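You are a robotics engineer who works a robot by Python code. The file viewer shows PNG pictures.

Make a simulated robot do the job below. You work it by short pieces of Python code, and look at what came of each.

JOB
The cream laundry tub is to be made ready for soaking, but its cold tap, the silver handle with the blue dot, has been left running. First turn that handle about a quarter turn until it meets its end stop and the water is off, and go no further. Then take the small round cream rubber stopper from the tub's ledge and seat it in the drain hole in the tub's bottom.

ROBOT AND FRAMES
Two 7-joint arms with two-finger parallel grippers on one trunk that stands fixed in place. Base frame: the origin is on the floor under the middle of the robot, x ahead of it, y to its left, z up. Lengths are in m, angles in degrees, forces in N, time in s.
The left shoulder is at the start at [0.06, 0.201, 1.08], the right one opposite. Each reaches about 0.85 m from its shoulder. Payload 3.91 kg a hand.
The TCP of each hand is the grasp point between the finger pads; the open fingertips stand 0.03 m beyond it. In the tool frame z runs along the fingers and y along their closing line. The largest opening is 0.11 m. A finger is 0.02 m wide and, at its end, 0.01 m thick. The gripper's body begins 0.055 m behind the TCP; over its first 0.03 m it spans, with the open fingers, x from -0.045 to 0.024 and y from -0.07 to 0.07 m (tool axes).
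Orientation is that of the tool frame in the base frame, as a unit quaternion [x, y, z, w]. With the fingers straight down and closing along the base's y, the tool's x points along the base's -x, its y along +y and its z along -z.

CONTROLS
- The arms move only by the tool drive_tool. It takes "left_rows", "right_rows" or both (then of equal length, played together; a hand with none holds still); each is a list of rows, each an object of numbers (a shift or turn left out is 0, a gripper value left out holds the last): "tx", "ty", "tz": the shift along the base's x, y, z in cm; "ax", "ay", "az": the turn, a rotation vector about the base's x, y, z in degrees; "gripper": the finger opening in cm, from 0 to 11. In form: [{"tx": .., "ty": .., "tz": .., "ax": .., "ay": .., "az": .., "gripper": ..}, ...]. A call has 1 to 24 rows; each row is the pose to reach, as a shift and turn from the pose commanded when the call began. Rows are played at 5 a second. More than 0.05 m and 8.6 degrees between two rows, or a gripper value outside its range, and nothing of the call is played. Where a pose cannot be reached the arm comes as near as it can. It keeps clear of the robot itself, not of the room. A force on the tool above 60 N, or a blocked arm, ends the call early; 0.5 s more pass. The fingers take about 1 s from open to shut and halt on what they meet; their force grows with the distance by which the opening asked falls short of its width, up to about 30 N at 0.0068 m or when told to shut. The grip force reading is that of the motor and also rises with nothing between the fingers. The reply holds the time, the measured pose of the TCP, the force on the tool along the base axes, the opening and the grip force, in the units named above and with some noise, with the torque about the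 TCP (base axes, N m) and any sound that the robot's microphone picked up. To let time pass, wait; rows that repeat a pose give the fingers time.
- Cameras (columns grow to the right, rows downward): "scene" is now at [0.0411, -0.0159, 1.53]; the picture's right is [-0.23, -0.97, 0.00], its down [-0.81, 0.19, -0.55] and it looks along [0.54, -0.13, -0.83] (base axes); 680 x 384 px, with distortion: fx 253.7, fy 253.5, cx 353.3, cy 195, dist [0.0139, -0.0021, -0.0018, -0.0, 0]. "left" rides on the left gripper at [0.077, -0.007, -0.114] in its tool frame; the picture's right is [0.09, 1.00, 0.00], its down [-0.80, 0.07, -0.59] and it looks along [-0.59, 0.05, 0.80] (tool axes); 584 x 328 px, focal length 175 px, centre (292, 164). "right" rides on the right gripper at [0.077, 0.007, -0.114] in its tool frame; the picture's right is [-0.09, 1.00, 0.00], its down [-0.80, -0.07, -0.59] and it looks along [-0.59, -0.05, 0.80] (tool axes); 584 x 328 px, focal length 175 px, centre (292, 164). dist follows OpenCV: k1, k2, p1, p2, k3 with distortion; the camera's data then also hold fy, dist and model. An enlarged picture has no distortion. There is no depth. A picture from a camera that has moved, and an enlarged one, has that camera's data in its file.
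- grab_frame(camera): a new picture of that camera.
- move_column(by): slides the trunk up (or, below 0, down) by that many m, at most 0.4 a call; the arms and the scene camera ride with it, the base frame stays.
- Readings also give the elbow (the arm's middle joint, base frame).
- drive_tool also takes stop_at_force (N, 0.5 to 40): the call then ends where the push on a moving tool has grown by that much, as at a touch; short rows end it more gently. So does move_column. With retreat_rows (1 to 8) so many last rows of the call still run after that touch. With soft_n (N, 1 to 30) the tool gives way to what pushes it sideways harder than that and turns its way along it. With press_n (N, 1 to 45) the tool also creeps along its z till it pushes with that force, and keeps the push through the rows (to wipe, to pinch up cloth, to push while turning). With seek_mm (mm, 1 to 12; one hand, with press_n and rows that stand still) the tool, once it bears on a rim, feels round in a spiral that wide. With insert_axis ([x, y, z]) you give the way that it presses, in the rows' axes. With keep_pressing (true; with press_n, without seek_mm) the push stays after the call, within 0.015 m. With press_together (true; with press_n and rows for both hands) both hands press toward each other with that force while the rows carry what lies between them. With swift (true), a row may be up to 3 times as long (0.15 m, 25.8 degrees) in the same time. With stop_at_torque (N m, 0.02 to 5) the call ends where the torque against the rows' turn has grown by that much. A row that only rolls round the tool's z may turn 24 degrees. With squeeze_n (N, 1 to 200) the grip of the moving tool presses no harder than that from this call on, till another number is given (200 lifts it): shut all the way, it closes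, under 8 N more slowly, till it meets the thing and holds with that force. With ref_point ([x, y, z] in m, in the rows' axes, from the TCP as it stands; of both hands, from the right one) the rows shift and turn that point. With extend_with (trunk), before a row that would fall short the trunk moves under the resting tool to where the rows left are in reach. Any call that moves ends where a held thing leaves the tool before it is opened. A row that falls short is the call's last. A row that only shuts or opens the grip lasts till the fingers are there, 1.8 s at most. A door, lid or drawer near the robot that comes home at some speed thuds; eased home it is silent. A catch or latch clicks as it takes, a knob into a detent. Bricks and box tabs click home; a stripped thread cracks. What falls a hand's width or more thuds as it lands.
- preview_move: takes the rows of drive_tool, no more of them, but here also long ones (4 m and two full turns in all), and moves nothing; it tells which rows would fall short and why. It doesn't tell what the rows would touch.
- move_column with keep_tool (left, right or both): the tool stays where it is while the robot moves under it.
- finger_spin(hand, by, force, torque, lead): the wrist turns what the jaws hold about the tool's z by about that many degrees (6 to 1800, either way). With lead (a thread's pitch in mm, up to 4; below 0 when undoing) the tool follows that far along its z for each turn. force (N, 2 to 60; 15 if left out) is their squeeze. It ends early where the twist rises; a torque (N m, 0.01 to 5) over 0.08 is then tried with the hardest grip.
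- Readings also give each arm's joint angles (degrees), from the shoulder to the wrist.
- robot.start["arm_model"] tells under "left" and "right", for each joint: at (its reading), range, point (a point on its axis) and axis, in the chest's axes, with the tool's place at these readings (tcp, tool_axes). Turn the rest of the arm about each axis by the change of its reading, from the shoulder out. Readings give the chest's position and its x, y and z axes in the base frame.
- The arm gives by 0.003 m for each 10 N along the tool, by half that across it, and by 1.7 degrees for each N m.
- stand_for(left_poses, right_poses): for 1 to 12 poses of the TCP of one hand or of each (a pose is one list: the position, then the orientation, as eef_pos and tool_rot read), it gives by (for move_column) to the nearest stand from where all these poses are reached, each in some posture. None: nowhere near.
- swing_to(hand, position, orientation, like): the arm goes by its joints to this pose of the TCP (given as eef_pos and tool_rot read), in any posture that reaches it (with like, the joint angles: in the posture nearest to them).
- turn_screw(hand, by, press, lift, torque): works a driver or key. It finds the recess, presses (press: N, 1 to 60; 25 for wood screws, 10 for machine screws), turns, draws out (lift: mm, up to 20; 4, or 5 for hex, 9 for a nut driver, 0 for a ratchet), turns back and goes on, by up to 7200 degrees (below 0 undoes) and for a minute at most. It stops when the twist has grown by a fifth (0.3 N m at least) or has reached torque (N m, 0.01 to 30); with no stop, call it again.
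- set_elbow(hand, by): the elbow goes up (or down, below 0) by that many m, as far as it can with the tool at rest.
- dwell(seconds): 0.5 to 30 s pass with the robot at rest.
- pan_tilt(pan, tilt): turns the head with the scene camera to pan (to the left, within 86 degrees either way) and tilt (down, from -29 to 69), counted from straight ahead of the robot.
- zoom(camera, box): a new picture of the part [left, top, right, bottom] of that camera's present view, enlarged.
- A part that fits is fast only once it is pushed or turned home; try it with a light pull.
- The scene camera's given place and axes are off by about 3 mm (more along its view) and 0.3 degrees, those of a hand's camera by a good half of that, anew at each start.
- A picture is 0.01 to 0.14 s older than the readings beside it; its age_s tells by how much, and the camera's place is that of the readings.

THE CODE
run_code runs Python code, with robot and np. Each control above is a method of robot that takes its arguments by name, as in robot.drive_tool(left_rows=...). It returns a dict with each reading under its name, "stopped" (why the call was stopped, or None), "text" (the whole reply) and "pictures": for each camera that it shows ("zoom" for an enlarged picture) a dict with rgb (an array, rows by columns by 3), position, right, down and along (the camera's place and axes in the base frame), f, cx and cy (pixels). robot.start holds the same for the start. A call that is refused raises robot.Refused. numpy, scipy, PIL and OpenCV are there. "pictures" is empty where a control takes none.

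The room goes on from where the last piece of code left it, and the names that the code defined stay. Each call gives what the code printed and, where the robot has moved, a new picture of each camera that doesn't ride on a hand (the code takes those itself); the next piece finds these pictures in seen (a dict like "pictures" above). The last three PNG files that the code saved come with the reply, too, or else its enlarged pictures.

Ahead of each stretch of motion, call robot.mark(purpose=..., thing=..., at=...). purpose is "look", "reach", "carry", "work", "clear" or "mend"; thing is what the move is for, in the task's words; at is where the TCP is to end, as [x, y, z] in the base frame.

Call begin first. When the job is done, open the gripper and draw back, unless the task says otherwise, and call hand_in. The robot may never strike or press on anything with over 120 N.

Request:
begin()

```text
The code runs in /workdir/runs/start0.
time: 0.0
left_eef_pos: [0.4567, 0.2199, 1.1484]
left_tool_rot: [0.0, 1.0, 0.0, 0.0]
left_contact_force: [-0.4, -1.1, -0.7]
left_moment: [0.0, -0.05, -0.02]
left_grip_width: 0.1099
left_grip_force: 0.1
left_joint angles: [-11.8, 16.5, -1.1, 84.7, -19.5, 83.1, 13.8]
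left_elbow: [0.1556, 0.2934, 1.3895]
right_eef_pos: [0.3644, -0.0993, 1.2423]
right_tool_rot: [0.0, 1.0, 0.0, 0.0]
right_contact_force: [0.7, -0.6, -0.4]
right_moment: [0.01, 0.0, -0.02]
right_grip_width: 0.11
right_grip_force: 0.0
right_joint angles: [-50.5, 11.1, -17.2, 83.2, -13.5, 97.1, 32.8]
right_elbow: [0.1021, -0.2672, 1.4118]
trunk travel left (down, up): [-0.524, 0.066]
chest position: [0.0015, 0.0009, 1.0789]
chest axes: [[1.0, 0.0, -0.0015], [0.0, 1.0, -0.0002], [0.0015, 0.0002, 1.0]]
head pan, tilt: [-13.2, 56.3]
at 0 s; pictures: scene
```

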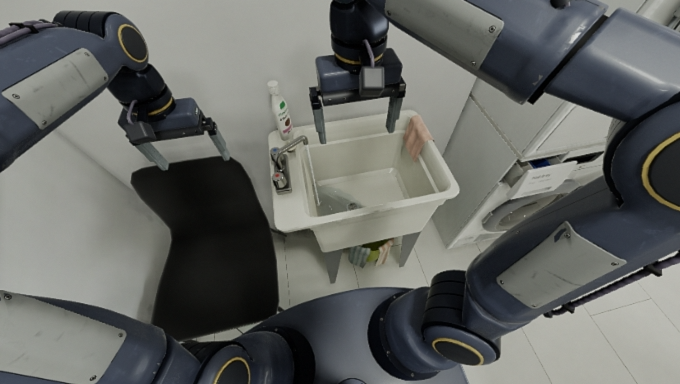

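```python
print(robot.start.keys())
print({k:v for k,v in robot.start['pictures']['scene'].items() if k!='rgb'})
print(robot.start['arm_model'])
from PIL import Image
def save(p,n): Image.fromarray(np.asarray(p['rgb']).astype(np.uint8)).save(n)
z1=robot.zoom(camera='scene',box=[250,70,480,270])
print(z1['text'])
z2=robot.zoom(camera='scene',box=[255,120,335,210])
z3=robot.zoom(camera='scene',box=[310,160,410,230])
for i,z in enumerate([z1,z2,z3]):
    save(z['pictures']['zoom'],f'z{i}.png'); print({k:v for k,v in z['pictures']['zoom'].items() if k!='rgb'})
```

```text
dict_keys(['stopped', 'text', 'time', 'left_eef_pos', 'left_tool_rot', 'left_contact_force', 'left_moment', 'left_grip_width', 'left_grip_force', 'left_joint angles', 'left_elbow', 'right_eef_pos', 'right_tool_rot', 'right_contact_force', 'right_moment', 'right_grip_width', 'right_grip_force', 'right_joint angles', 'right_elbow', 'trunk travel left (down, up)', 'chest position', 'chest axes', 'head pan, tilt', 'pictures', 'arm_model'])
{'position': array([ 0.0411, -0.0159,  1.53  ]), 'right': array([-2.290e-01, -9.734e-01,  6.000e-04]), 'down': array([-0.8108,  0.1904, -0.5535]), 'along': array([ 0.5387, -0.1272, -0.8328]), 'f': 253.7, 'cx': 353.3, 'cy': 195.0, 'fy': 253.5, 'dist': array([ 0.0139, -0.0021, -0.0018, -0.    ,  0.    ]), 'model': 'radial', 'age_s': 0.04}
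{'left': {'at': [-11.82, 16.49, -1.09, 84.66, -19.55, 83.12, 13.85], 'range': [[-129.0, 129.0], [-84.0, 118.0], [-147.0, 147.0], [2.0, 152.0], [-164.0, 164.0], [-115.0, 115.0], [-172.0, 172.0]], 'point': [[0.0586, 0.146, -0.1508], [0.0584, 0.2012, 0.0004], [0.0864, 0.2289, 0.0938], [0.1519, 0.2937, 0.3117], [0.2481, 0.27, 0.3], [0.4527, 0.2196, 0.275], [0.4528, 0.2196, 0.205]], 'axis': [[-0.0014, 0.3427, 0.9395], [0.2054, 0.9195, -0.3351], [-0.2765, -0.2739, -0.9212], [0.1875, 0.9247, -0.3313], [-0.9642, 0.2377, 0.1178], [0.2395, 0.9709, 0.001], [-0.0022, -0.0005, 1.0]], 'slides': [False, False, False, False, False, False, False], 'tcp': [0.4531, 0.2197, 0.07], 'tool_axes': [[-1.0, 0.0001, -0.0022], [0.0001, 1.0, 0.0005], [0.0022, 0.0005, -1.0]]}, 'right': {'at': [-50.46, 11.15, -17.22, 83.18, -13.51, 97.15, 32.81], 'range': [[-129.0, 129.0], [-84.0, 118.0], [-147.0, 147.0], [2.0, 152.0], [-164.0, 164.0], [-115.0, 115.0], [-172.0, 172.0]], 'point': [[0.0586, -0.1464, -0.1509], [0.0584, -0.2017, 0.0003], [0.0708, -0.2216, 0.0989], [0.0995, -0.2681, 0.3291], [0.1828, -0.2144, 0.3417], [0.3596, -0.1003, 0.3686], [0.3598, -0.1003, 0.2986]], 'axis': [[0.0014, 0.3431, -0.9393], [-0.7715, 0.598, 0.2173], [0.1217, -0.1966, 0.9729], [-0.552, 0.8013, 0.2309], [0.8336, 0.5378, 0.1264], [-0.542, 0.8404, -0.0008], [0.0022, 0.0004, -1.0]], 'slides': [False, False, False, False, False, False, False], 'tcp': [0.3601, -0.1002, 0.1636], 'tool_axes': [[-1.0, -0.0001, -0.0022], [-0.0001, 1.0, 0.0004], [0.0022, 0.0004, -1.0]]}}
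1.93 times; it has an f, cx and cy of its own
{'position': array([ 0.0411, -0.0159,  1.53  ]), 'right': array([-2.290e-01, -9.734e-01,  6.000e-04]), 'down': array([-0.8108,  0.1904, -0.5535]), 'along': array([ 0.5387, -0.1272, -0.8328]), 'f': 489.6, 'cx': 317.5, 'cy': 239.8, 'age_s': 0.019}
{'position': array([ 0.0411, -0.0159,  1.53  ]), 'right': array([-2.290e-01, -9.734e-01,  6.000e-04]), 'down': array([-0.8108,  0.1904, -0.5535]), 'along': array([ 0.5387, -0.1272, -0.8328]), 'f': 1085.8, 'cx': 589.0, 'cy': 320.3, 'age_s': 0.039}
{'position': array([ 0.0411, -0.0159,  1.53  ]), 'right': array([-2.290e-01, -9.734e-01,  6.000e-04]), 'down': array([-0.8108,  0.1904, -0.5535]), 'along': array([ 0.5387, -0.1272, -0.8328]), 'f': 1394.4, 'cx': 303.0, 'cy': 192.1, 'age_s': 0.046}
at 4 s; pictures: z0.png, z1.png, z2.png
```

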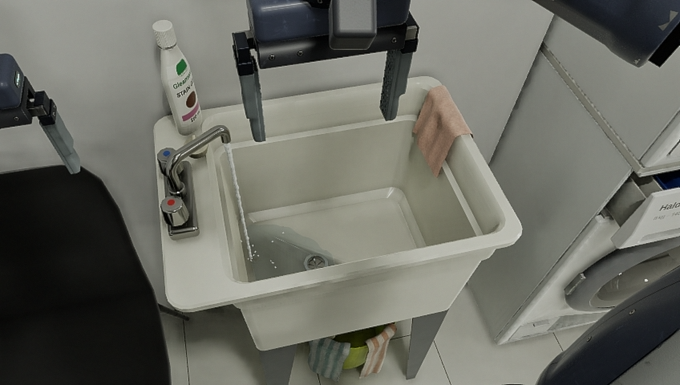

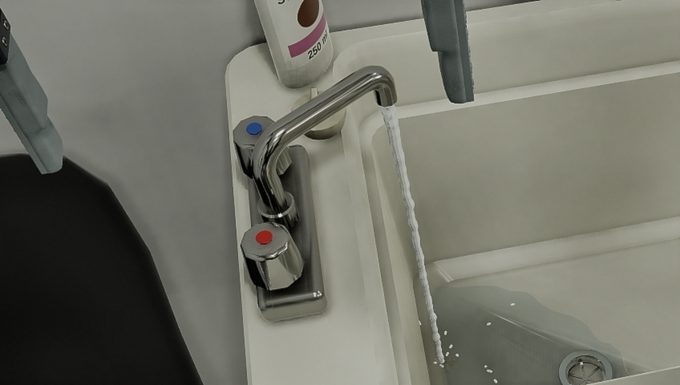

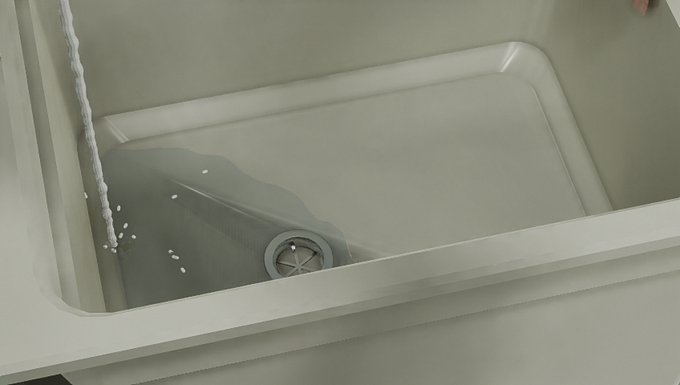

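```python
L0=robot.grab_frame(camera='left')['pictures']['left']
R0=robot.grab_frame(camera='right')['pictures']['right']
def info(p): print({k:v for k,v in p.items() if k!='rgb'})
info(L0);info(R0)
def save(p,n,s=1):
    im=Image.fromarray(np.asarray(p['rgb']).astype(np.uint8))
    if s!=1: im=im.resize((int(im.width*s),int(im.height*s)),Image.LANCZOS)
    im.save(n)
save(L0,'L0.png',2);save(R0,'R0.png',2)
z4=robot.zoom(camera='scene',box=[262,130,318,170])['pictures']['zoom'];info(z4);save(z4,'z4.png',2)
```

```text
{'position': array([0.3783, 0.2126, 1.2626]), 'right': array([-0.0868,  0.9962, -0.0013]), 'down': array([0.8024, 0.0707, 0.5926]), 'along': array([ 0.5904,  0.0505, -0.8055]), 'f': 175.0, 'cx': 292.0, 'cy': 164.0, 'age_s': 0.032}
{'position': array([ 0.2869, -0.0944,  1.3566]), 'right': array([8.87e-02, 9.96e-01, 6.00e-04]), 'down': array([ 0.8018, -0.0718,  0.5932]), 'along': array([ 0.5909, -0.0521, -0.8051]), 'f': 175.0, 'cx': 292.0, 'cy': 164.0, 'age_s': 0.037}
{'position': array([ 0.0411, -0.0159,  1.53  ]), 'right': array([-2.290e-01, -9.734e-01,  6.000e-04]), 'down': array([-0.8108,  0.1904, -0.5535]), 'along': array([ 0.5387, -0.1272, -0.8328]), 'f': 2443.0, 'cx': 948.1, 'cy': 624.6, 'age_s': 0.039}
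at 9 s; pictures: L0.png, R0.png, z4.png
```

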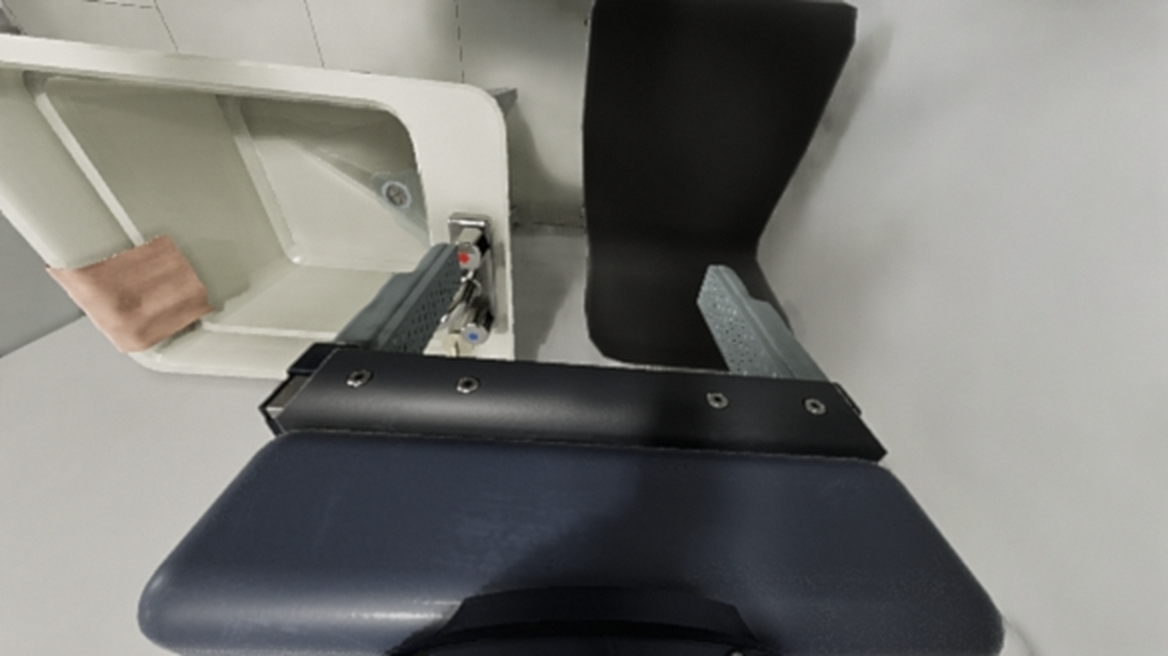

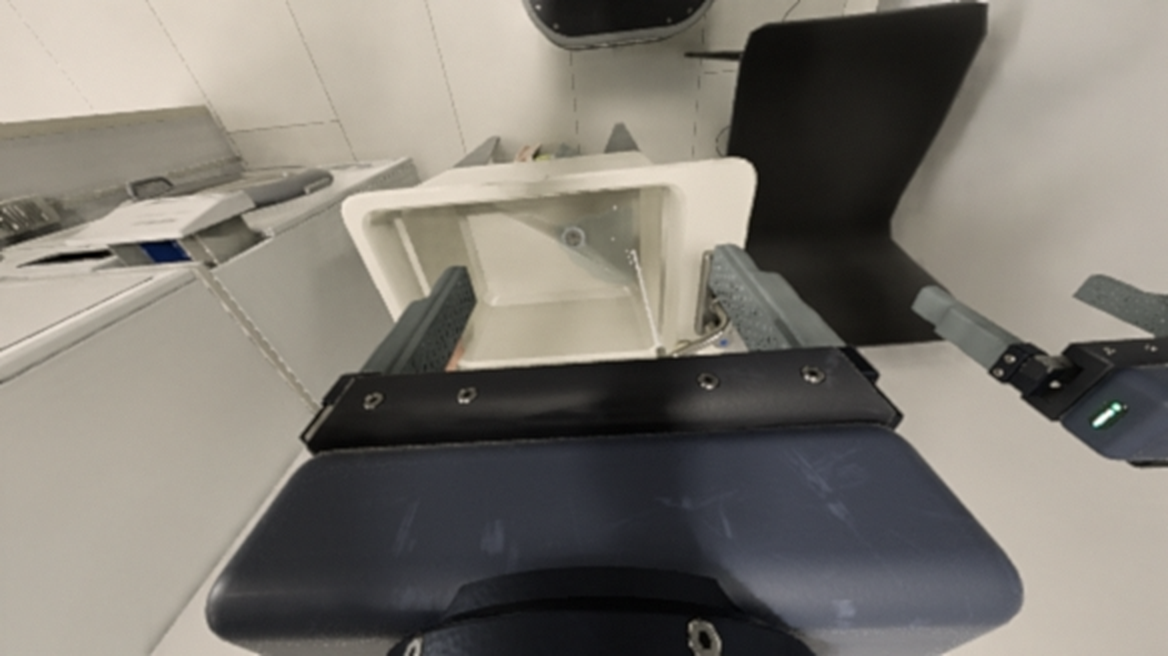

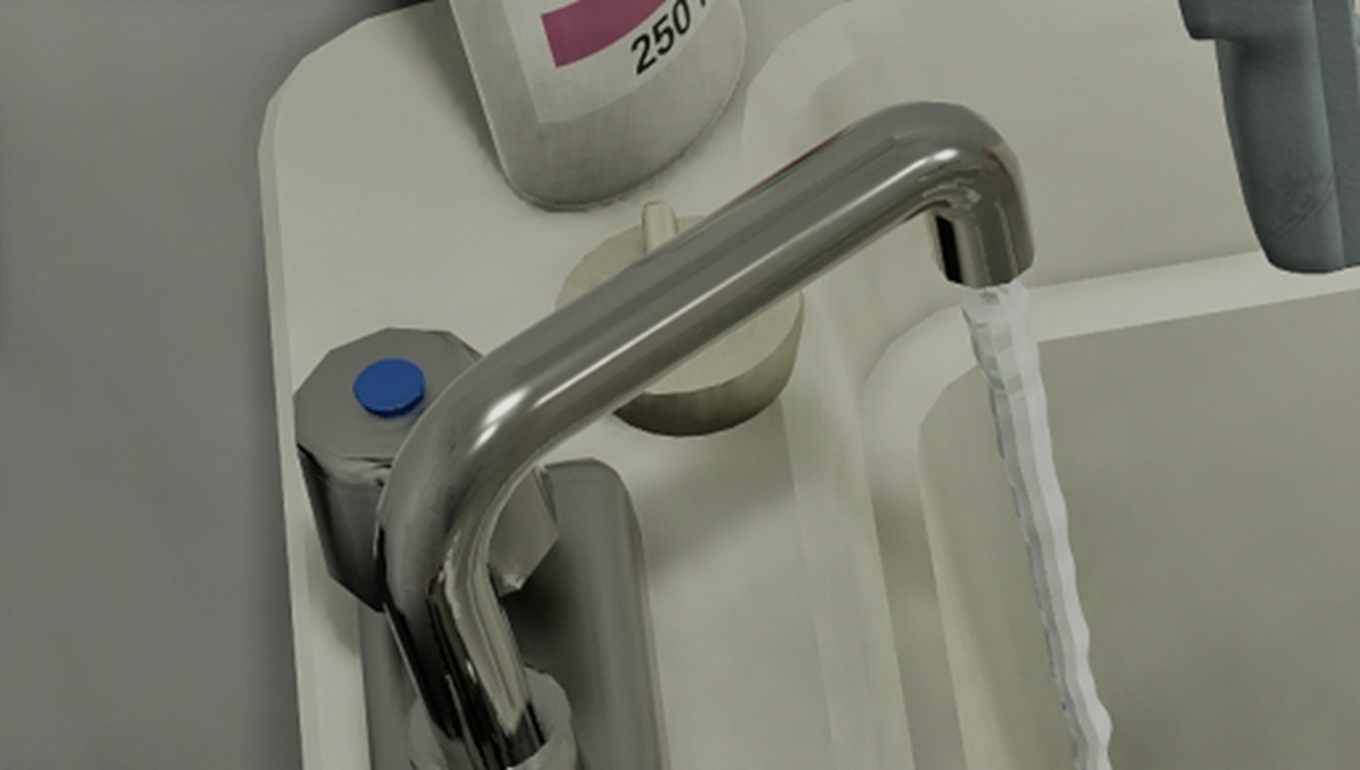

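```python
def zoom(cam,box):
    return robot.zoom(camera=cam,box=box)['pictures']['zoom']
zl1=zoom('left',[195,100,285,190]); info(zl1); save(zl1,'zl1.png',2)
zl2=zoom('left',[160,70,240,125]); info(zl2); save(zl2,'zl2.png',2)
zr1=zoom('right',[265,95,385,185]); info(zr1); save(zr1,'zr1.png',2)
print(zl1['rgb'].shape)
```

```text
{'position': array([0.3783, 0.2126, 1.2626]), 'right': array([-0.0869,  0.9962, -0.0013]), 'down': array([0.8024, 0.0707, 0.5926]), 'along': array([ 0.5904,  0.0505, -0.8055]), 'f': 637.9, 'cx': 481.5, 'cy': 233.2, 'age_s': 0.03}
{'position': array([0.3783, 0.2126, 1.2626]), 'right': array([-0.0868,  0.9962, -0.0013]), 'down': array([0.8024, 0.0707, 0.5926]), 'along': array([ 0.5904,  0.0505, -0.8055]), 'f': 1043.9, 'cx': 840.7, 'cy': 560.6, 'age_s': 0.019}
{'position': array([ 0.2869, -0.0944,  1.3566]), 'right': array([8.87e-02, 9.96e-01, 6.00e-04]), 'down': array([ 0.8018, -0.0718,  0.5932]), 'along': array([ 0.5909, -0.0521, -0.8051]), 'f': 637.9, 'cx': 171.7, 'cy': 251.5, 'age_s': 0.046}
(328, 584, 3)
at 14 s; pictures: zl1.png, zl2.png, zr1.png
```

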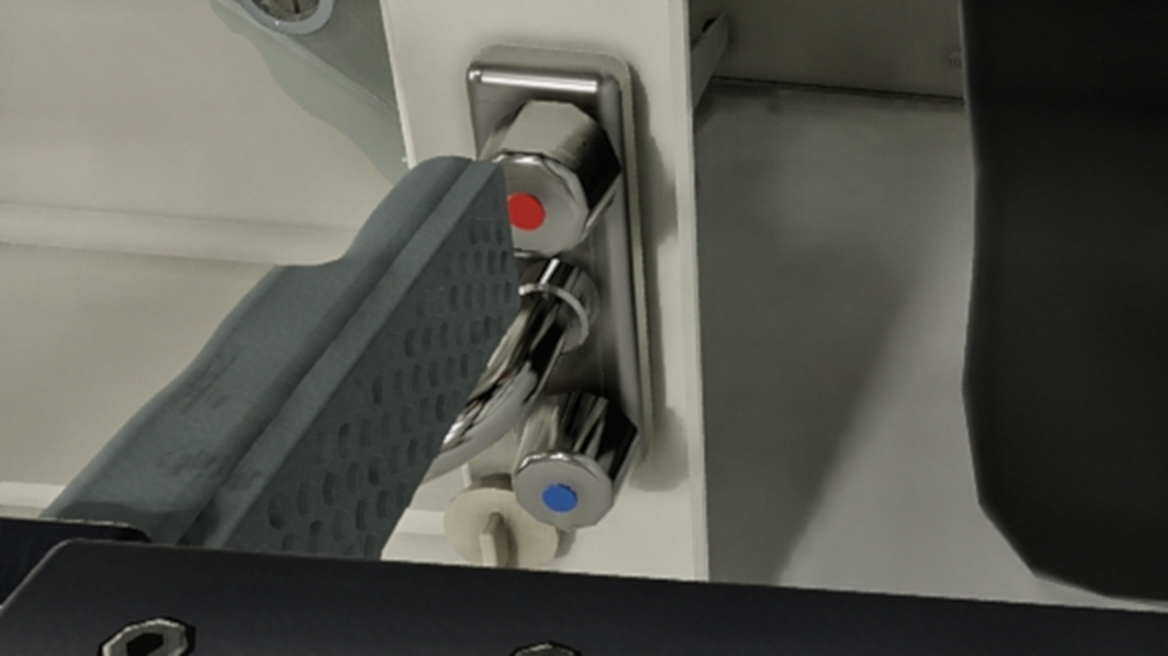

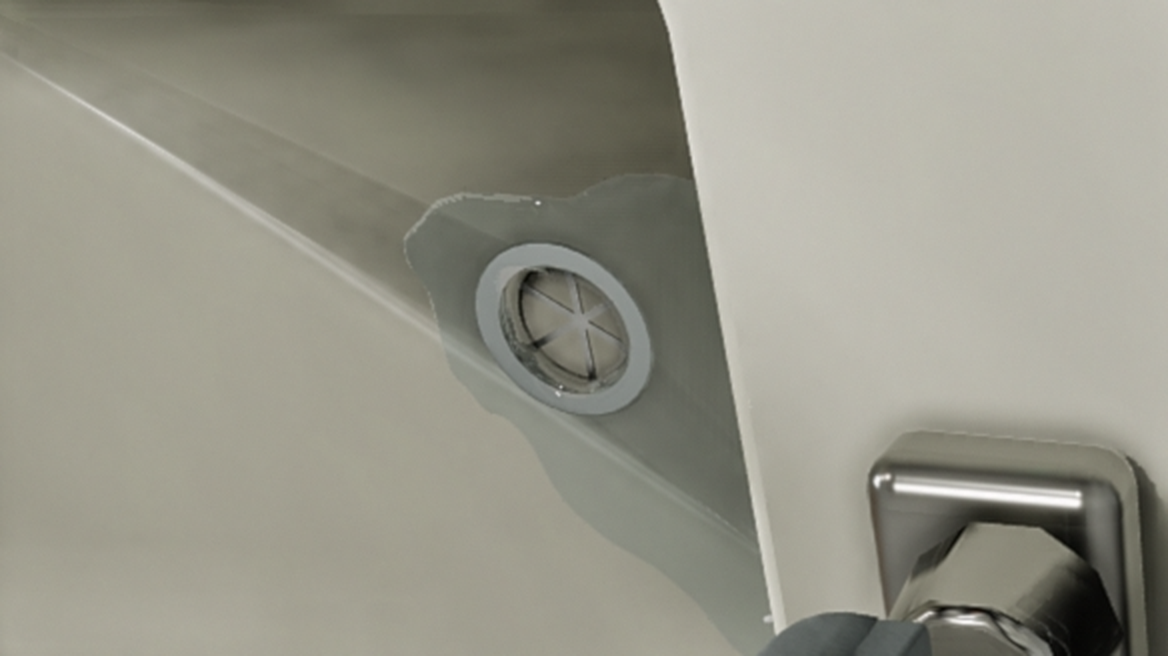

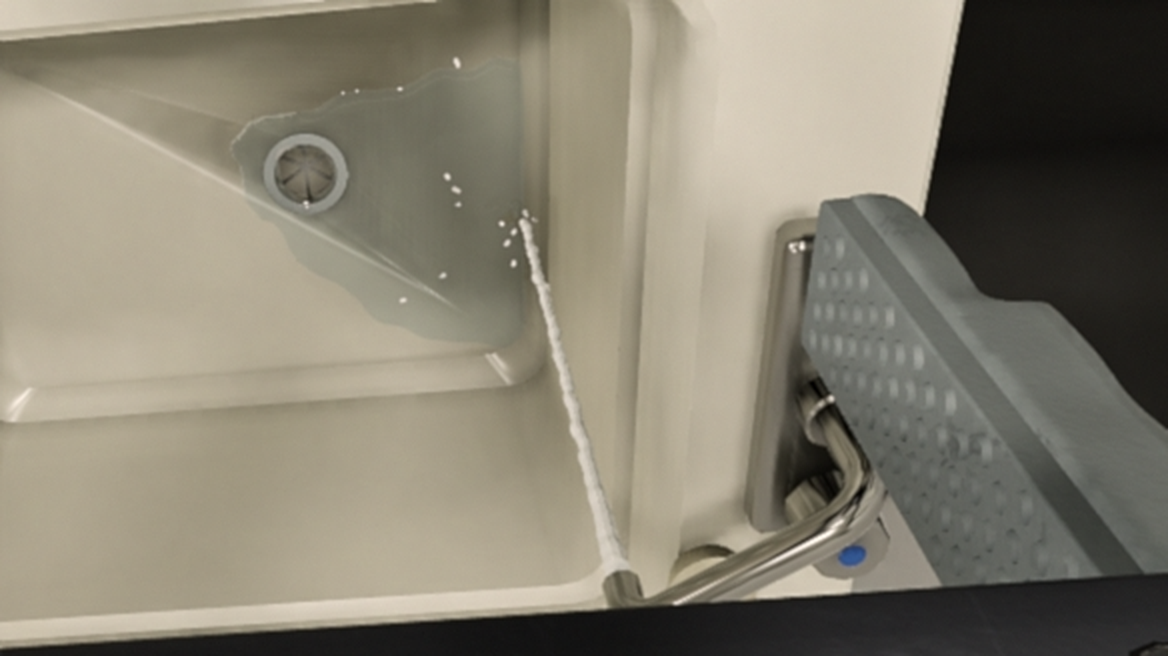

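```python
import cv2
def ray(p,u,v,s=1):
    u=(u+0.5)/s-0.5 if s!=1 else u; v=(v+0.5)/s-0.5 if s!=1 else v
    x=(u-p['cx'])/p['f']; y=(v-p['cy'])/p.get('fy',p['f'])
    if 'dist' in p:
        K=np.array([[p['f'],0,p['cx']],[0,p['fy'],p['cy']],[0,0,1]])
        x,y=cv2.undistortPoints(np.array([[[u,v]]],float),K,np.array(p['dist'],float))[0,0]
    d=x*np.array(p['right'])+y*np.array(p['down'])+np.array(p['along'])
    return np.array(p['position']),d/np.linalg.norm(d)
def tri(*rs):
    A=np.zeros((3,3));b=np.zeros(3)
    for o,d in rs:
        M=np.eye(3)-np.outer(d,d);A+=M;b+=M@o
    X=np.linalg.solve(A,b)
    return X.round(4),[round(float(np.linalg.norm(np.cross(X-o,d))),4) for o,d in rs]
def onz(r,z):
    o,d=r; return (o+d*(z-o[2])/d[2]).round(4)
def proj(p,X,s=1):
    v=np.array(X)-p['position']; z=v@p['along']
    u=p['cx']+p['f']*(v@p['right'])/z; w=p['cy']+p['f']*(v@p['down'])/z
    return np.array([(u+.5)*s-.5,(w+.5)*s-.5])
Z0,Z1,Z2=[z['pictures']['zoom'] for z in (z1,z2,z3)]
print('blue',tri(ray(z4,389,385,2),ray(zl1,559,497,2),ray(zr1,852,555,2)))
print('red',tri(ray(Z1,264,237),ray(zl1,525,212,2)))
print('drain',tri(ray(Z2,298,258),ray(zl2,564,328,2),ray(zr1,305,173,2)))
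print('stopper top centre',tri(ray(z4,679,304,2),ray(zl1,501,529,2)))
print('spout tip',tri(ray(z4,988,275,2),ray(zr1,620,578,2)))
print('spout base ring',tri(ray(Z1,276,207),ray(zl1,548,318,2)))
```

```text
blue (array([0.656 , 0.0979, 0.9224]), [0.0053, 0.003, 0.0027])
red (array([0.5485, 0.0994, 0.9268]), [0.003, 0.003])
drain (array([ 0.6129, -0.1472,  0.5413]), [0.0045, 0.0031, 0.0027])
stopper top centre (array([0.7159, 0.056 , 0.8731]), [0.0046, 0.0046])
spout tip (array([ 0.6524, -0.0045,  0.932 ]), [0.0031, 0.0031])
spout base ring (array([0.5995, 0.0936, 0.8986]), [0.0025, 0.0025])
at 14 s; pictures: none, as the robot has not moved
```

```python
zs5=zoom('scene',[255,70,345,160]); save(zs5,'zs5.png',2)
zs6=zoom('scene',[265,165,405,245]); save(zs6,'zs6.png',2)
zr2=zoom('right',[165,60,390,186]); save(zr2,'zr2.png',2)
```

```text
at 19 s; pictures: zs5.png, zs6.png, zr2.png
```

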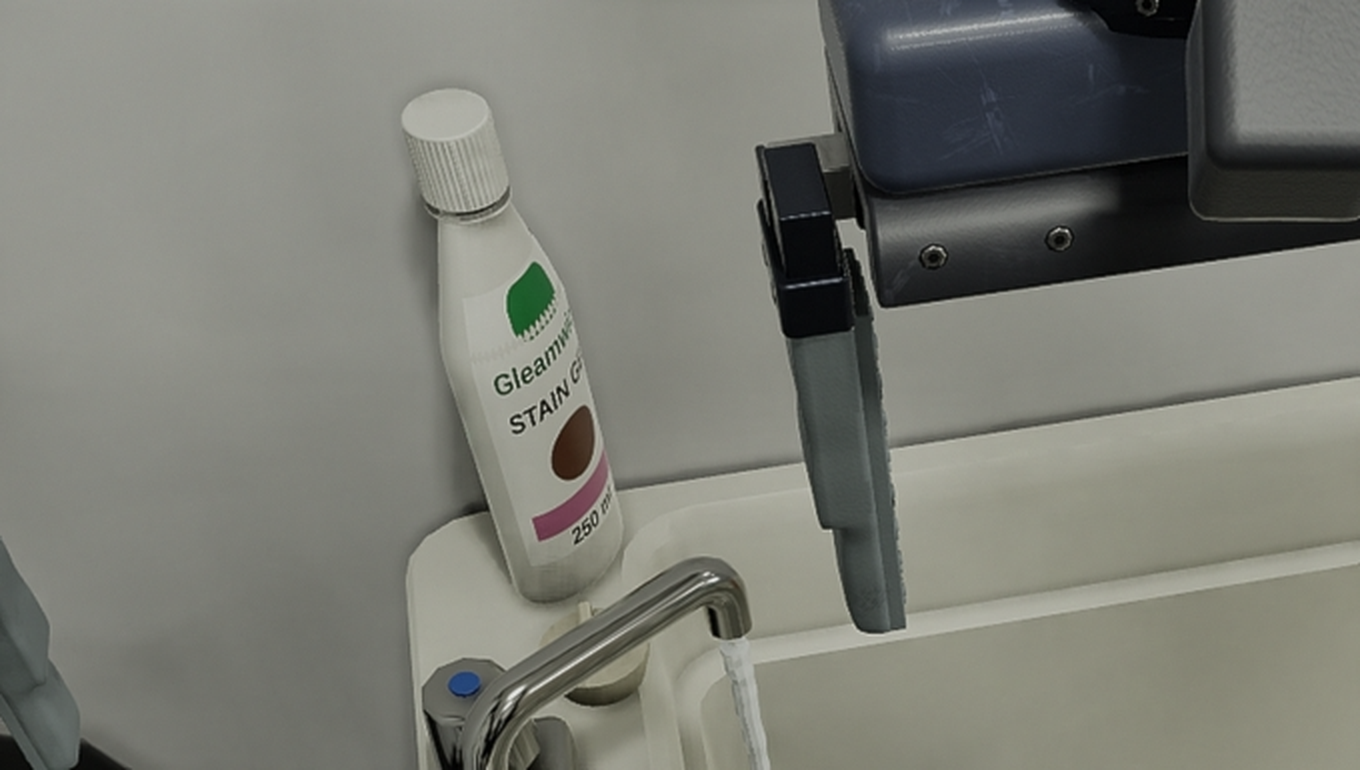

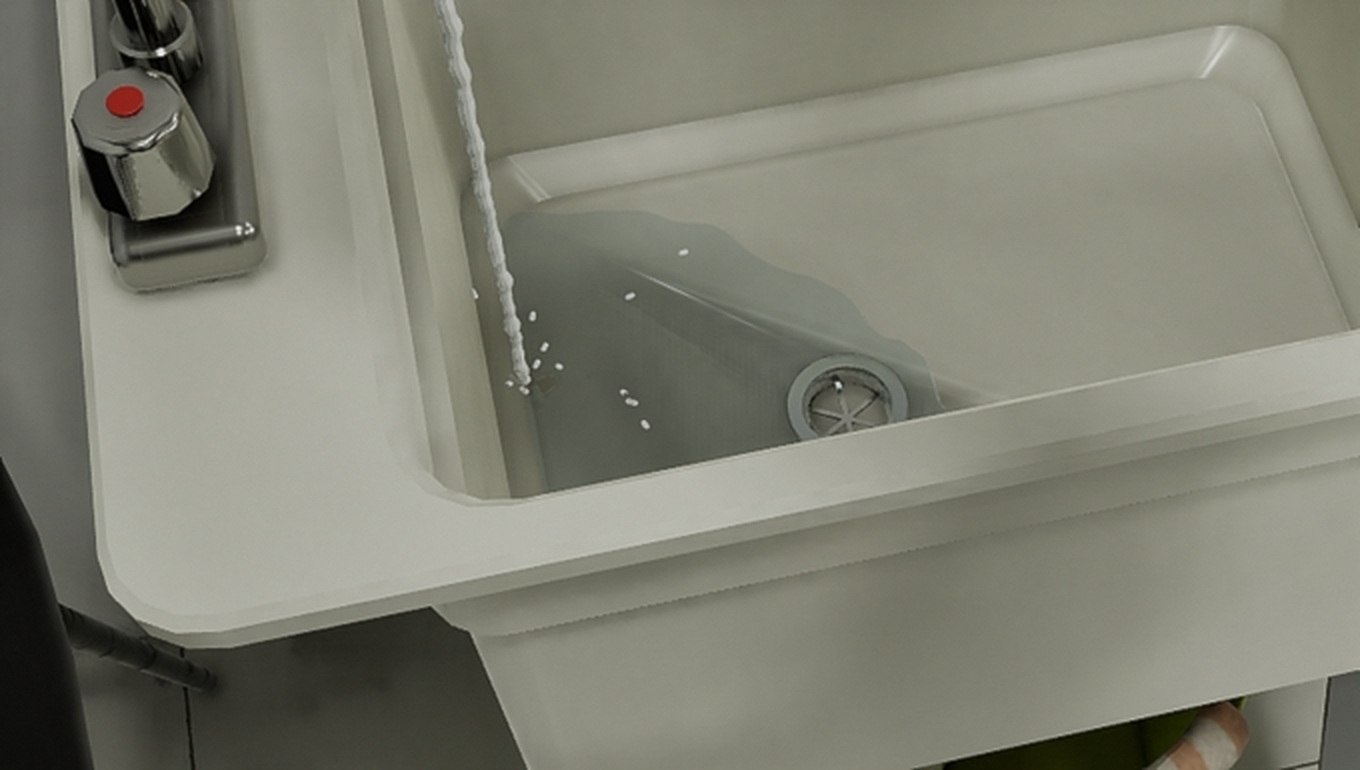

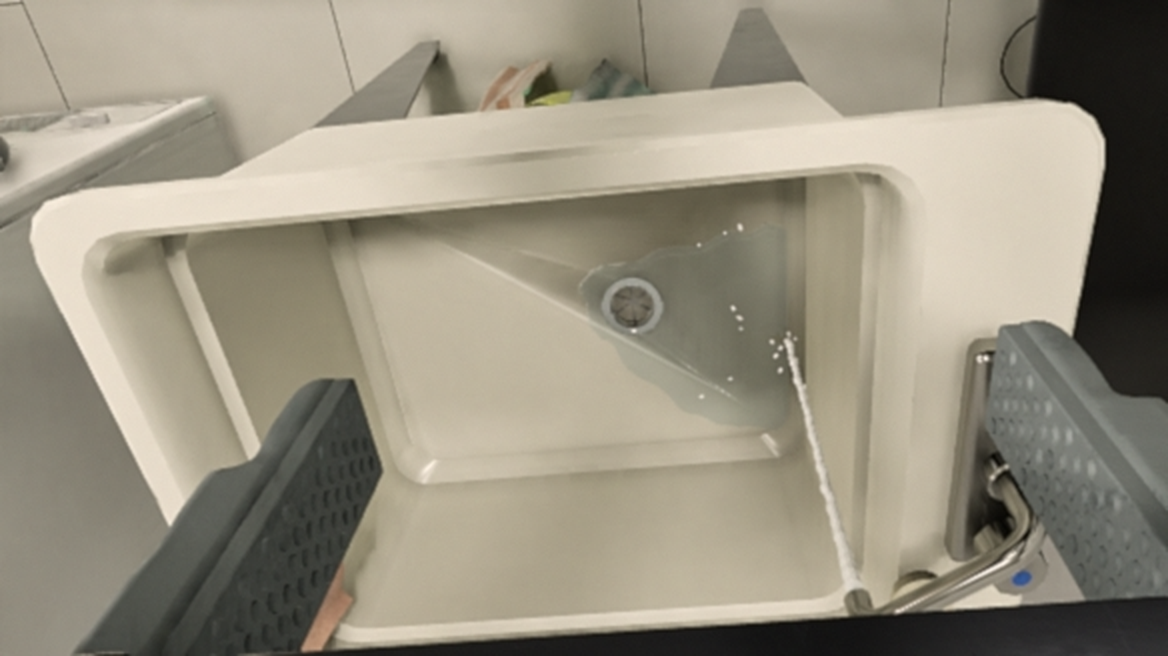

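```python
for z in (0.84,0.85,0.86,0.87):
    print(z,'front inner', onz(ray(zs6,950,407,2),z), onz(ray(zr2,620,192,2),z), onz(ray(L0,220,93,2),z))
    print('   left outer', onz(ray(zs6,88,400,2),z), onz(ray(zr2,1090,260,2),z), onz(ray(zl1,692,100,2),z))
    print('   plate front', onz(ray(zs6,200,282,2),z), onz(ray(zl1,550,45,2),z))
z=0.857
print('bottle base',[onz(ray(z4,*p,2),z) for p in [(515,190),(560,210),(620,200),(690,150),(740,80)]])
print('back edge',onz(ray(zs5,700,478,2),z),'front outer',onz(ray(zs6,700,535,2),z))
print('right inner',onz(ray(zr2,130,390,2),z),'left inner',onz(ray(zr2,900,400,2),z),onz(ray(zr2,872,400,2),z))
o,d=ray(zs5,446,114,2)
for x in (0.77,0.78,0.79,0.8): print('cap',o+d*(x-o[0])/d[0])
print('stopper bottom front',onz(ray(z4,690,435,2),z), 'top front',onz(ray(z4,680,394,2),0.873),'top L,R',onz(ray(z4,556,305,2),0.873),onz(ray(z4,803,305,2),0.873))
print('spout bend',tri(ray(z4,470,440,2),ray(zr1,862,500,2)))
o,d=ray(z4,930,160,2)
for x in (0.64,0.645,0.65): print('spout top',o+d*(x-o[0])/d[0])
print('handle top L',onz(ray(z4,294,410,2),0.92),onz(ray(z4,400,327,2),0.92),onz(ray(z4,370,460,2),0.92),onz(ray(z4,390,392,2),0.92))
print('drain', [onz(ray(zr1,*p,2),0.541) for p in [(263,173),(348,173),(274,173),(336,173)]])
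```

```text
0.84 front inner [ 0.4348 -0.1408  0.84  ] [ 0.4263 -0.1284  0.84  ] [ 0.4278 -0.1509  0.84  ]
   left outer [0.5024 0.1349 0.84  ] [0.4879 0.1365 0.84  ] [0.5421 0.1338 0.84  ]
   plate front [0.5411 0.0951 0.84  ] [0.5274 0.0877 0.84  ]
0.85 front inner [ 0.4291 -0.139   0.85  ] [ 0.4236 -0.1278  0.85  ] [ 0.4266 -0.1423  0.85  ]
   left outer [0.4957 0.1328 0.85  ] [0.484 0.132 0.85 ] [0.5382 0.1357 0.85  ]
   plate front [0.5338 0.0935 0.85  ] [0.5239 0.0907 0.85  ]
0.86 front inner [ 0.4234 -0.1372  0.86  ] [ 0.4209 -0.1271  0.86  ] [ 0.4255 -0.1337  0.86  ]
   left outer [0.489  0.1306 0.86  ] [0.4802 0.1276 0.86  ] [0.5343 0.1376 0.86  ]
   plate front [0.5266 0.0919 0.86  ] [0.5204 0.0937 0.86  ]
0.87 front inner [ 0.4177 -0.1354  0.87  ] [ 0.4182 -0.1264  0.87  ] [ 0.4243 -0.1251  0.87  ]
   left outer [0.4823 0.1284 0.87  ] [0.4763 0.1231 0.87  ] [0.5305 0.1394 0.87  ]
   plate front [0.5193 0.0903 0.87  ] [0.5168 0.0966 0.87  ]
bottle base [array([0.7768, 0.0849, 0.857 ]), array([0.7693, 0.0769, 0.857 ]), array([0.7694, 0.0654, 0.857 ]), array([0.78  , 0.0509, 0.857 ]), array([0.7973, 0.0395, 0.857 ])]
back edge [8.338e-01 2.000e-04 8.570e-01] front outer [ 0.3981 -0.0507  0.857 ]
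right inner [ 0.511  -0.4374  0.857 ] left inner [0.5596 0.0295 0.857 ] [0.558  0.0124 0.857 ]
cap [0.77       0.0579408  1.08452203]
cap [0.78       0.05895384 1.07841038]
cap [0.79       0.05996688 1.07229874]
cap [0.8        0.06097993 1.06618709]
stopper bottom front [0.7048 0.0581 0.857 ] top front [0.6996 0.0572 0.873 ] top L,R [0.7274 0.0774 0.873 ] [0.7169 0.0329 0.873 ]
spout bend (array([0.5845, 0.0743, 0.9795]), [0.005, 0.005])
spout top [0.64       0.00205065 0.97445094]
spout top [0.645      0.00220051 0.96981286]
spout top [0.65       0.00235037 0.96517478]
handle top L [0.6637 0.1159 0.92  ] [0.6792 0.0972 0.92  ] [0.6493 0.104  0.92  ] [0.6642 0.0998 0.92  ]
drain [array([ 0.6081, -0.1766,  0.541 ]), array([ 0.6131, -0.1202,  0.541 ]), array([ 0.6087, -0.1693,  0.541 ]), array([ 0.6124, -0.1281,  0.541 ])]
at 19 s; pictures: none, as the robot has not moved
```

```python
from scipy.spatial.transform import Rotation as Rot
from PIL import ImageDraw
g1=zoom('scene',[295,20,425,150]); g2=zoom('scene',[105,70,245,180]); g3=zoom('right',[440,115,584,250])
def overlay(p,segs,n,s=2,col=(255,0,0)):
    im=Image.fromarray(np.asarray(p['rgb']).astype(np.uint8)); im=im.resize((im.width*s,im.height*s),Image.LANCZOS)
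    d=ImageDraw.Draw(im)
    for sg in segs:
        d.line([tuple(proj(p,X,s)) for X in sg],fill=col,width=1)
    im.save(n)
def boxsegs(lo,hi,P,R):
    out=[]
    for a in range(3):
        b,c=[i for i in range(3) if i!=a]
        for vb in (lo[b],hi[b]):
            for vc in (lo[c],hi[c]):
                p=np.zeros(3);q=np.zeros(3);p[a]=lo[a];q[a]=hi[a];p[b]=q[b]=vb;p[c]=q[c]=vc
                out.append([P+R.apply(p),P+R.apply(q)])
    return out
def gsegs(P,R,w=0.11):
    s=boxsegs([-.045,-.07,-.085],[.024,.07,-.055],P,R)
    s+=boxsegs([-.01,w/2,-.055],[.01,w/2+.01,.03],P,R)+boxsegs([-.01,-w/2-.01,-.055],[.01,-w/2,.03],P,R)
    return s
R0t=Rot.from_quat([0,1,0,0])
PL=np.array(robot.start['left_eef_pos']);PR=np.array(robot.start['right_eef_pos'])
overlay(g1,gsegs(PR,R0t),'g1.png');overlay(g2,gsegs(PL,R0t),'g2.png');overlay(g3,gsegs(PL,R0t),'g3.png')
```

```text
at 23 s; pictures: g1.png, g2.png, g3.png
```

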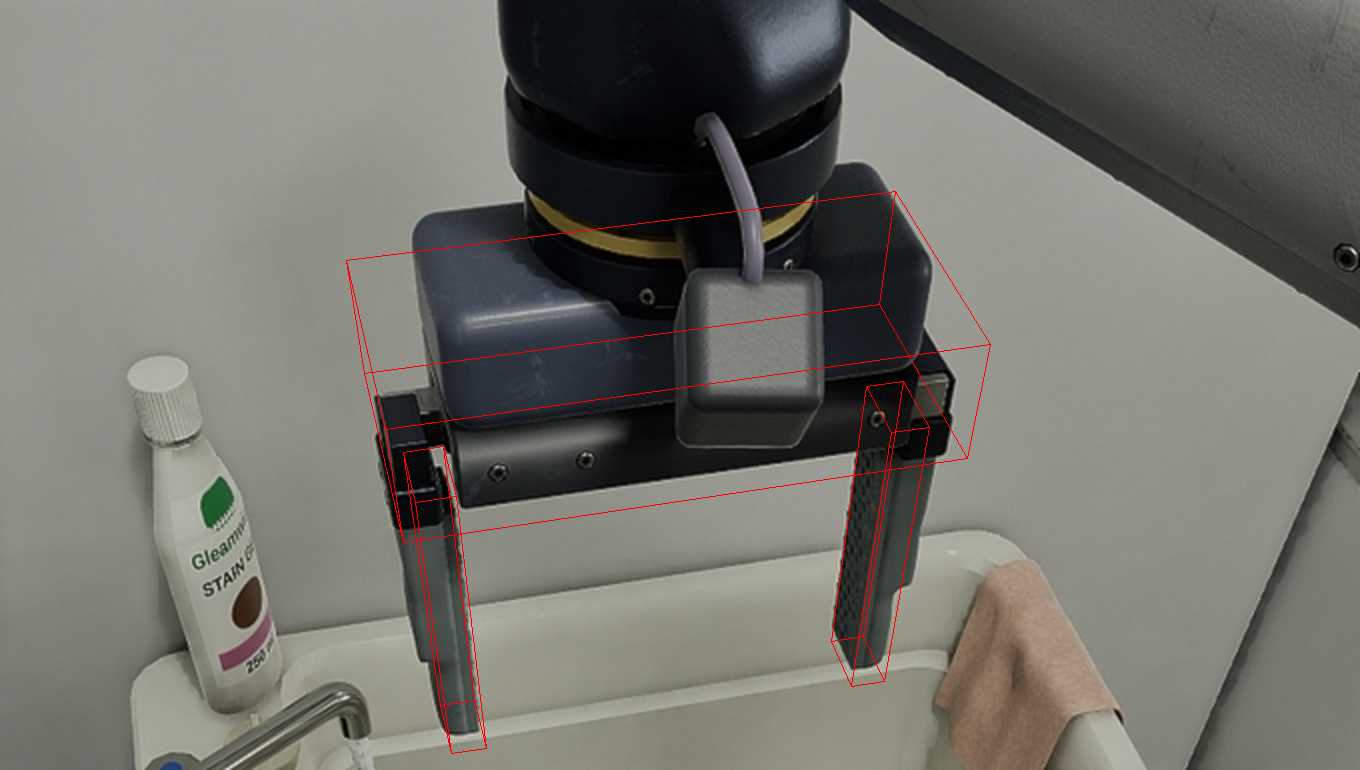

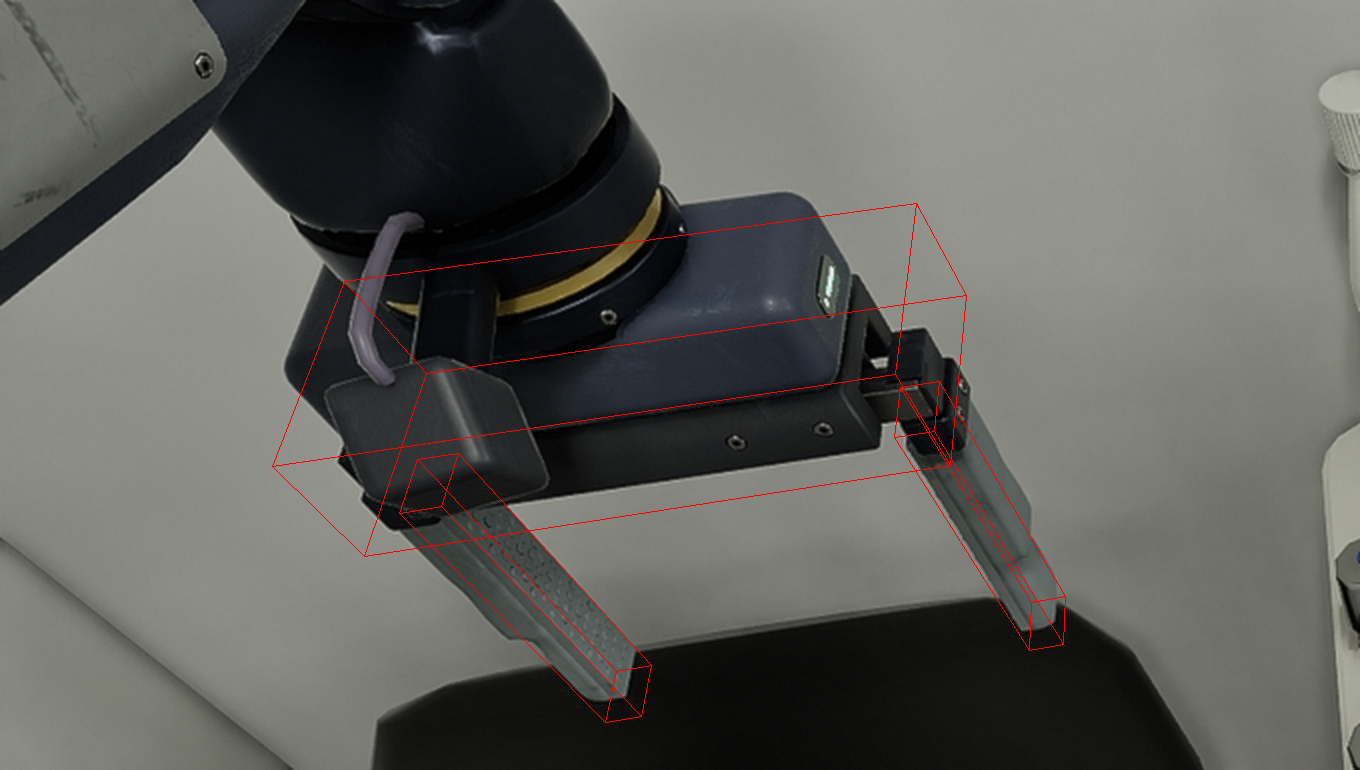

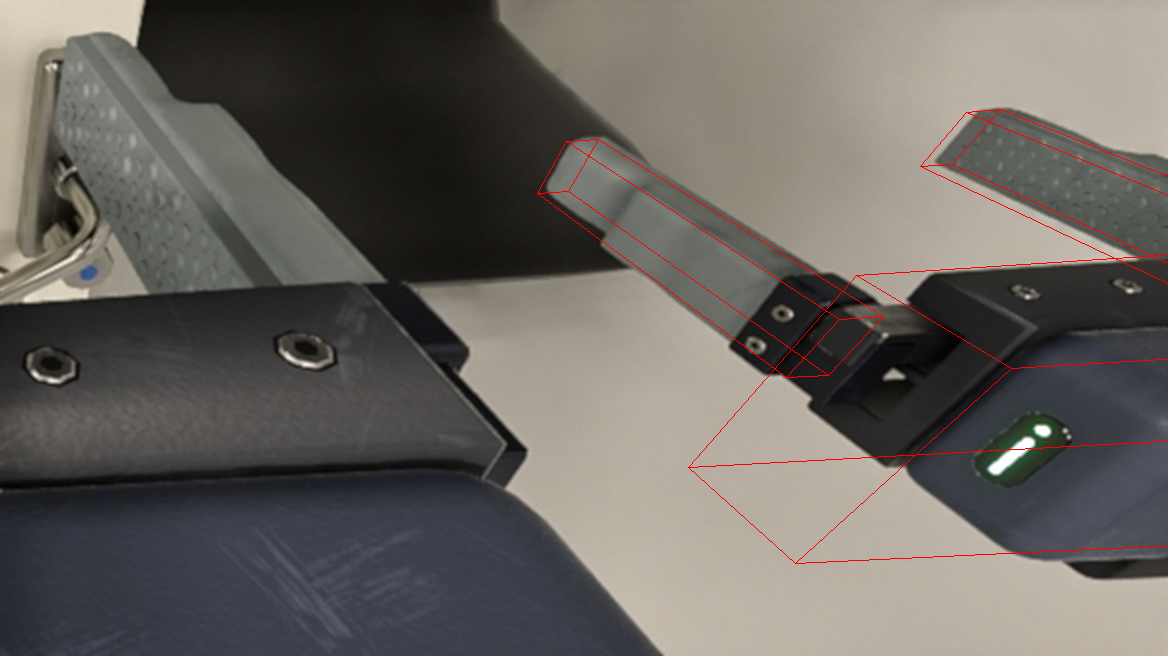

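```python
print('blue',tri(ray(zl1,559,497,2),ray(zr1,852,555,2)))
print('drain',tri(ray(zl2,564,328,2),ray(zr1,305,173,2)))
B=tri(ray(zl1,559,497,2),ray(zr1,852,555,2))[0];D=tri(ray(zl2,564,328,2),ray(zr1,305,173,2))[0]
print((proj(z4,B,2)-[389,385])/2/z4['f']*57.3,(proj(Z2,D)-[298,258])/Z2['f']*57.3)
def ori(yaw,tilt=0):
    # tilt>0: fingers point forward (wrist leans to the camera side)
    return Rot.from_euler('z',yaw,degrees=True)*Rot.from_euler('y',-tilt,degrees=True)*R0t
def pose(P,R): return [float(x) for x in list(P)+list(R.as_quat())]
def tcp_from_tip(T,R): return np.array(T)-R.apply([0,0,0.03])
print(robot.stand_for(left_poses=[pose([0.655,0.098,0.93],ori(y)) for y in (60,15,-30)])['text'])
for yaw in (0,10,20):
  for t in (15,18,21,25):
    R=ori(yaw,t)
    print(yaw,t,robot.stand_for(right_poses=[pose(tcp_from_tip([0.712,0.056,0.878],R),R)])['text'])
```

```text
blue (array([0.6565, 0.0975, 0.9177]), [0.0004, 0.0004])
drain (array([ 0.6141, -0.1493,  0.5315]), [0.0002, 0.0002])
[0.24381692 0.54694421] [0.10818794 0.39575613]
by: 0.0
0 15 by: None
0 18 by: None
0 21 by: None
0 25 by: 0.0
10 15 by: None
10 18 by: None
10 21 by: None
10 25 by: 0.0
20 15 by: None
20 18 by: None
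20 21 by: 0.0
20 25 by: 0.0
at 29 s; pictures: scene
```

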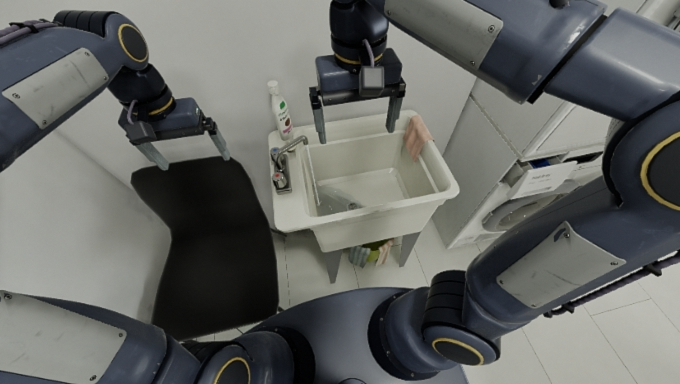

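```python
from scipy.spatial.transform import Slerp
from scipy.interpolate import PchipInterpolator
state=dict(robot.start)
def cur(h): return np.array(state[h+'_eef_pos']),Rot.from_quat(state[h+'_tool_rot'])
def mkrows(P0,Rq0,wps,n,g=None,g0=None,ease=True,wrot=0.25):
    Ps=[np.array(P0)]+[np.array(w[0]) for w in wps]; Rs=[Rq0]+[w[1] for w in wps]
    s=[0]
    for i in range(1,len(Ps)):
        s.append(s[-1]+max(np.linalg.norm(Ps[i]-Ps[i-1]),wrot*(Rs[i]*Rs[i-1].inv()).magnitude(),1e-6))
    s=np.array(s)/s[-1]
    pi=PchipInterpolator(s,np.array(Ps)); sl=Slerp(s,Rot.from_quat([r.as_quat() for r in Rs]))
    rows=[]
    for k in range(1,n+1):
        t=k/n
        if ease: t=0.4*t+0.6*(3*t*t-2*t**3)
        t=min(t,1.0)
        d=(pi(t)-P0)*100; a=(sl(t)*Rq0.inv()).as_rotvec(degrees=True)
        r=dict(tx=d[0],ty=d[1],tz=d[2],ax=a[0],ay=a[1],az=a[2])
        if g is not None: r['gripper']=g if g0 is None else g0+(g-g0)*t
        rows.append({k:round(float(v),3) for k,v in r.items()})
    return rows
def go(h,wps,n,g=None,g0=None,preview=False,ease=True,**kw):
    global state
    P0,Rq0=cur(h)
    rows=mkrows(P0,Rq0,wps,n,g,g0,ease)
    if preview:
        r=robot.preview_move(**{h+'_rows':rows}); print(r['text']); return r
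    r=robot.drive_tool(**{h+'_rows':rows},**kw); state.update(r); print(r['text']); return r
go('left',[([0.645,0.10,1.025],ori(58)),([0.6565,0.0975,0.99],ori(58)),([0.6565,0.0975,0.928],ori(58)),([0.6565,0.0975,0.928],ori(-45))],24,preview=True)
for yaw,t in ((20,15),(20,18),(10,20),(0,22)):
    R=ori(yaw,t);go('right',[(tcp_from_tip([0.712,0.056,0.875],R),R)],12,preview=True)
```

```text
every row is in reach
every row is in reach
every row is in reach
every row is in reach
every row is in reach
at 34 s; pictures: scene
```

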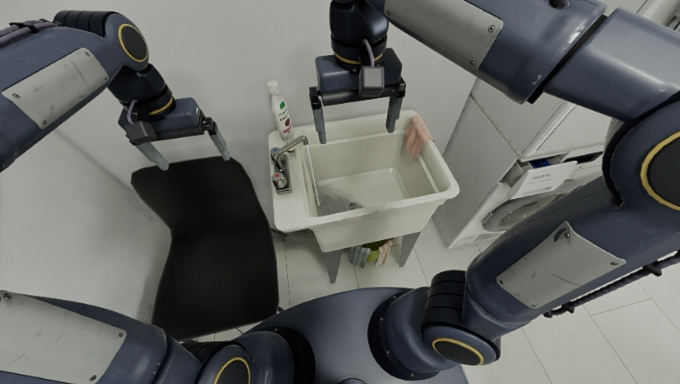

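```python
robot.mark(purpose='reach',thing='cold tap handle with the blue dot',at=[0.6565,0.0975,0.928])
r=go('left',[([0.61,0.127,1.058],ori(46))],9,g=6.5,g0=11)
L1=robot.grab_frame(camera='left')['pictures']['left']; save(L1,'L1.png',2)
def zoom_at(cam,p,X,half):
    u,v=proj(p,X); H,W=p['rgb'].shape[:2]
    hw=half*W/H
    l=min(max(u-hw,0),W-2*hw); t=min(max(v-half,0),H-2*half)
    return zoom(cam,[int(l),int(t),int(l+2*hw),int(t+2*half)])
L1z=zoom_at('left',L1,[0.67,0.06,0.91],70); save(L1z,'L1z.png',2)
```

```text
time: 37.2
left_eef_pos: [0.6076, 0.1298, 1.059]
left_tool_rot: [-0.39, 0.921, 0.001, -0.001]
left_contact_force: [0.3, 0.2, -0.7]
left_moment: [-0.02, 0.03, 0.01]
left_grip_width: 0.0646
left_grip_force: 0.0
left_joint angles: [-17.4, 49.8, -8.6, 53.4, -13.3, 81.5, 60.1]
left_elbow: [0.3074, 0.201, 1.3099]
right_eef_pos: [0.3648, -0.0996, 1.2422]
right_tool_rot: [0.0, 1.0, 0.0, 0.0]
right_contact_force: [0.7, 0.8, 0.4]
right_moment: [-0.01, 0.04, -0.03]
right_grip_width: 0.11
right_grip_force: 0.1
right_joint angles: [-50.5, 11.1, -17.2, 83.2, -13.5, 97.2, 32.9]
right_elbow: [0.1021, -0.2672, 1.4118]
left joints allow a turn about the tool's z of: [250.0, -130.0]
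trunk travel left (down, up): [-0.524, 0.066]
chest position: [0.002, 0.0005, 1.0789]
chest axes: [[1.0, 0.0, -0.002], [0.0, 1.0, 0.0001], [0.002, -0.0001, 1.0]]
head pan, tilt: [-13.2, 56.3]
at 38 s; pictures: scene, L1.png, L1z.png
```

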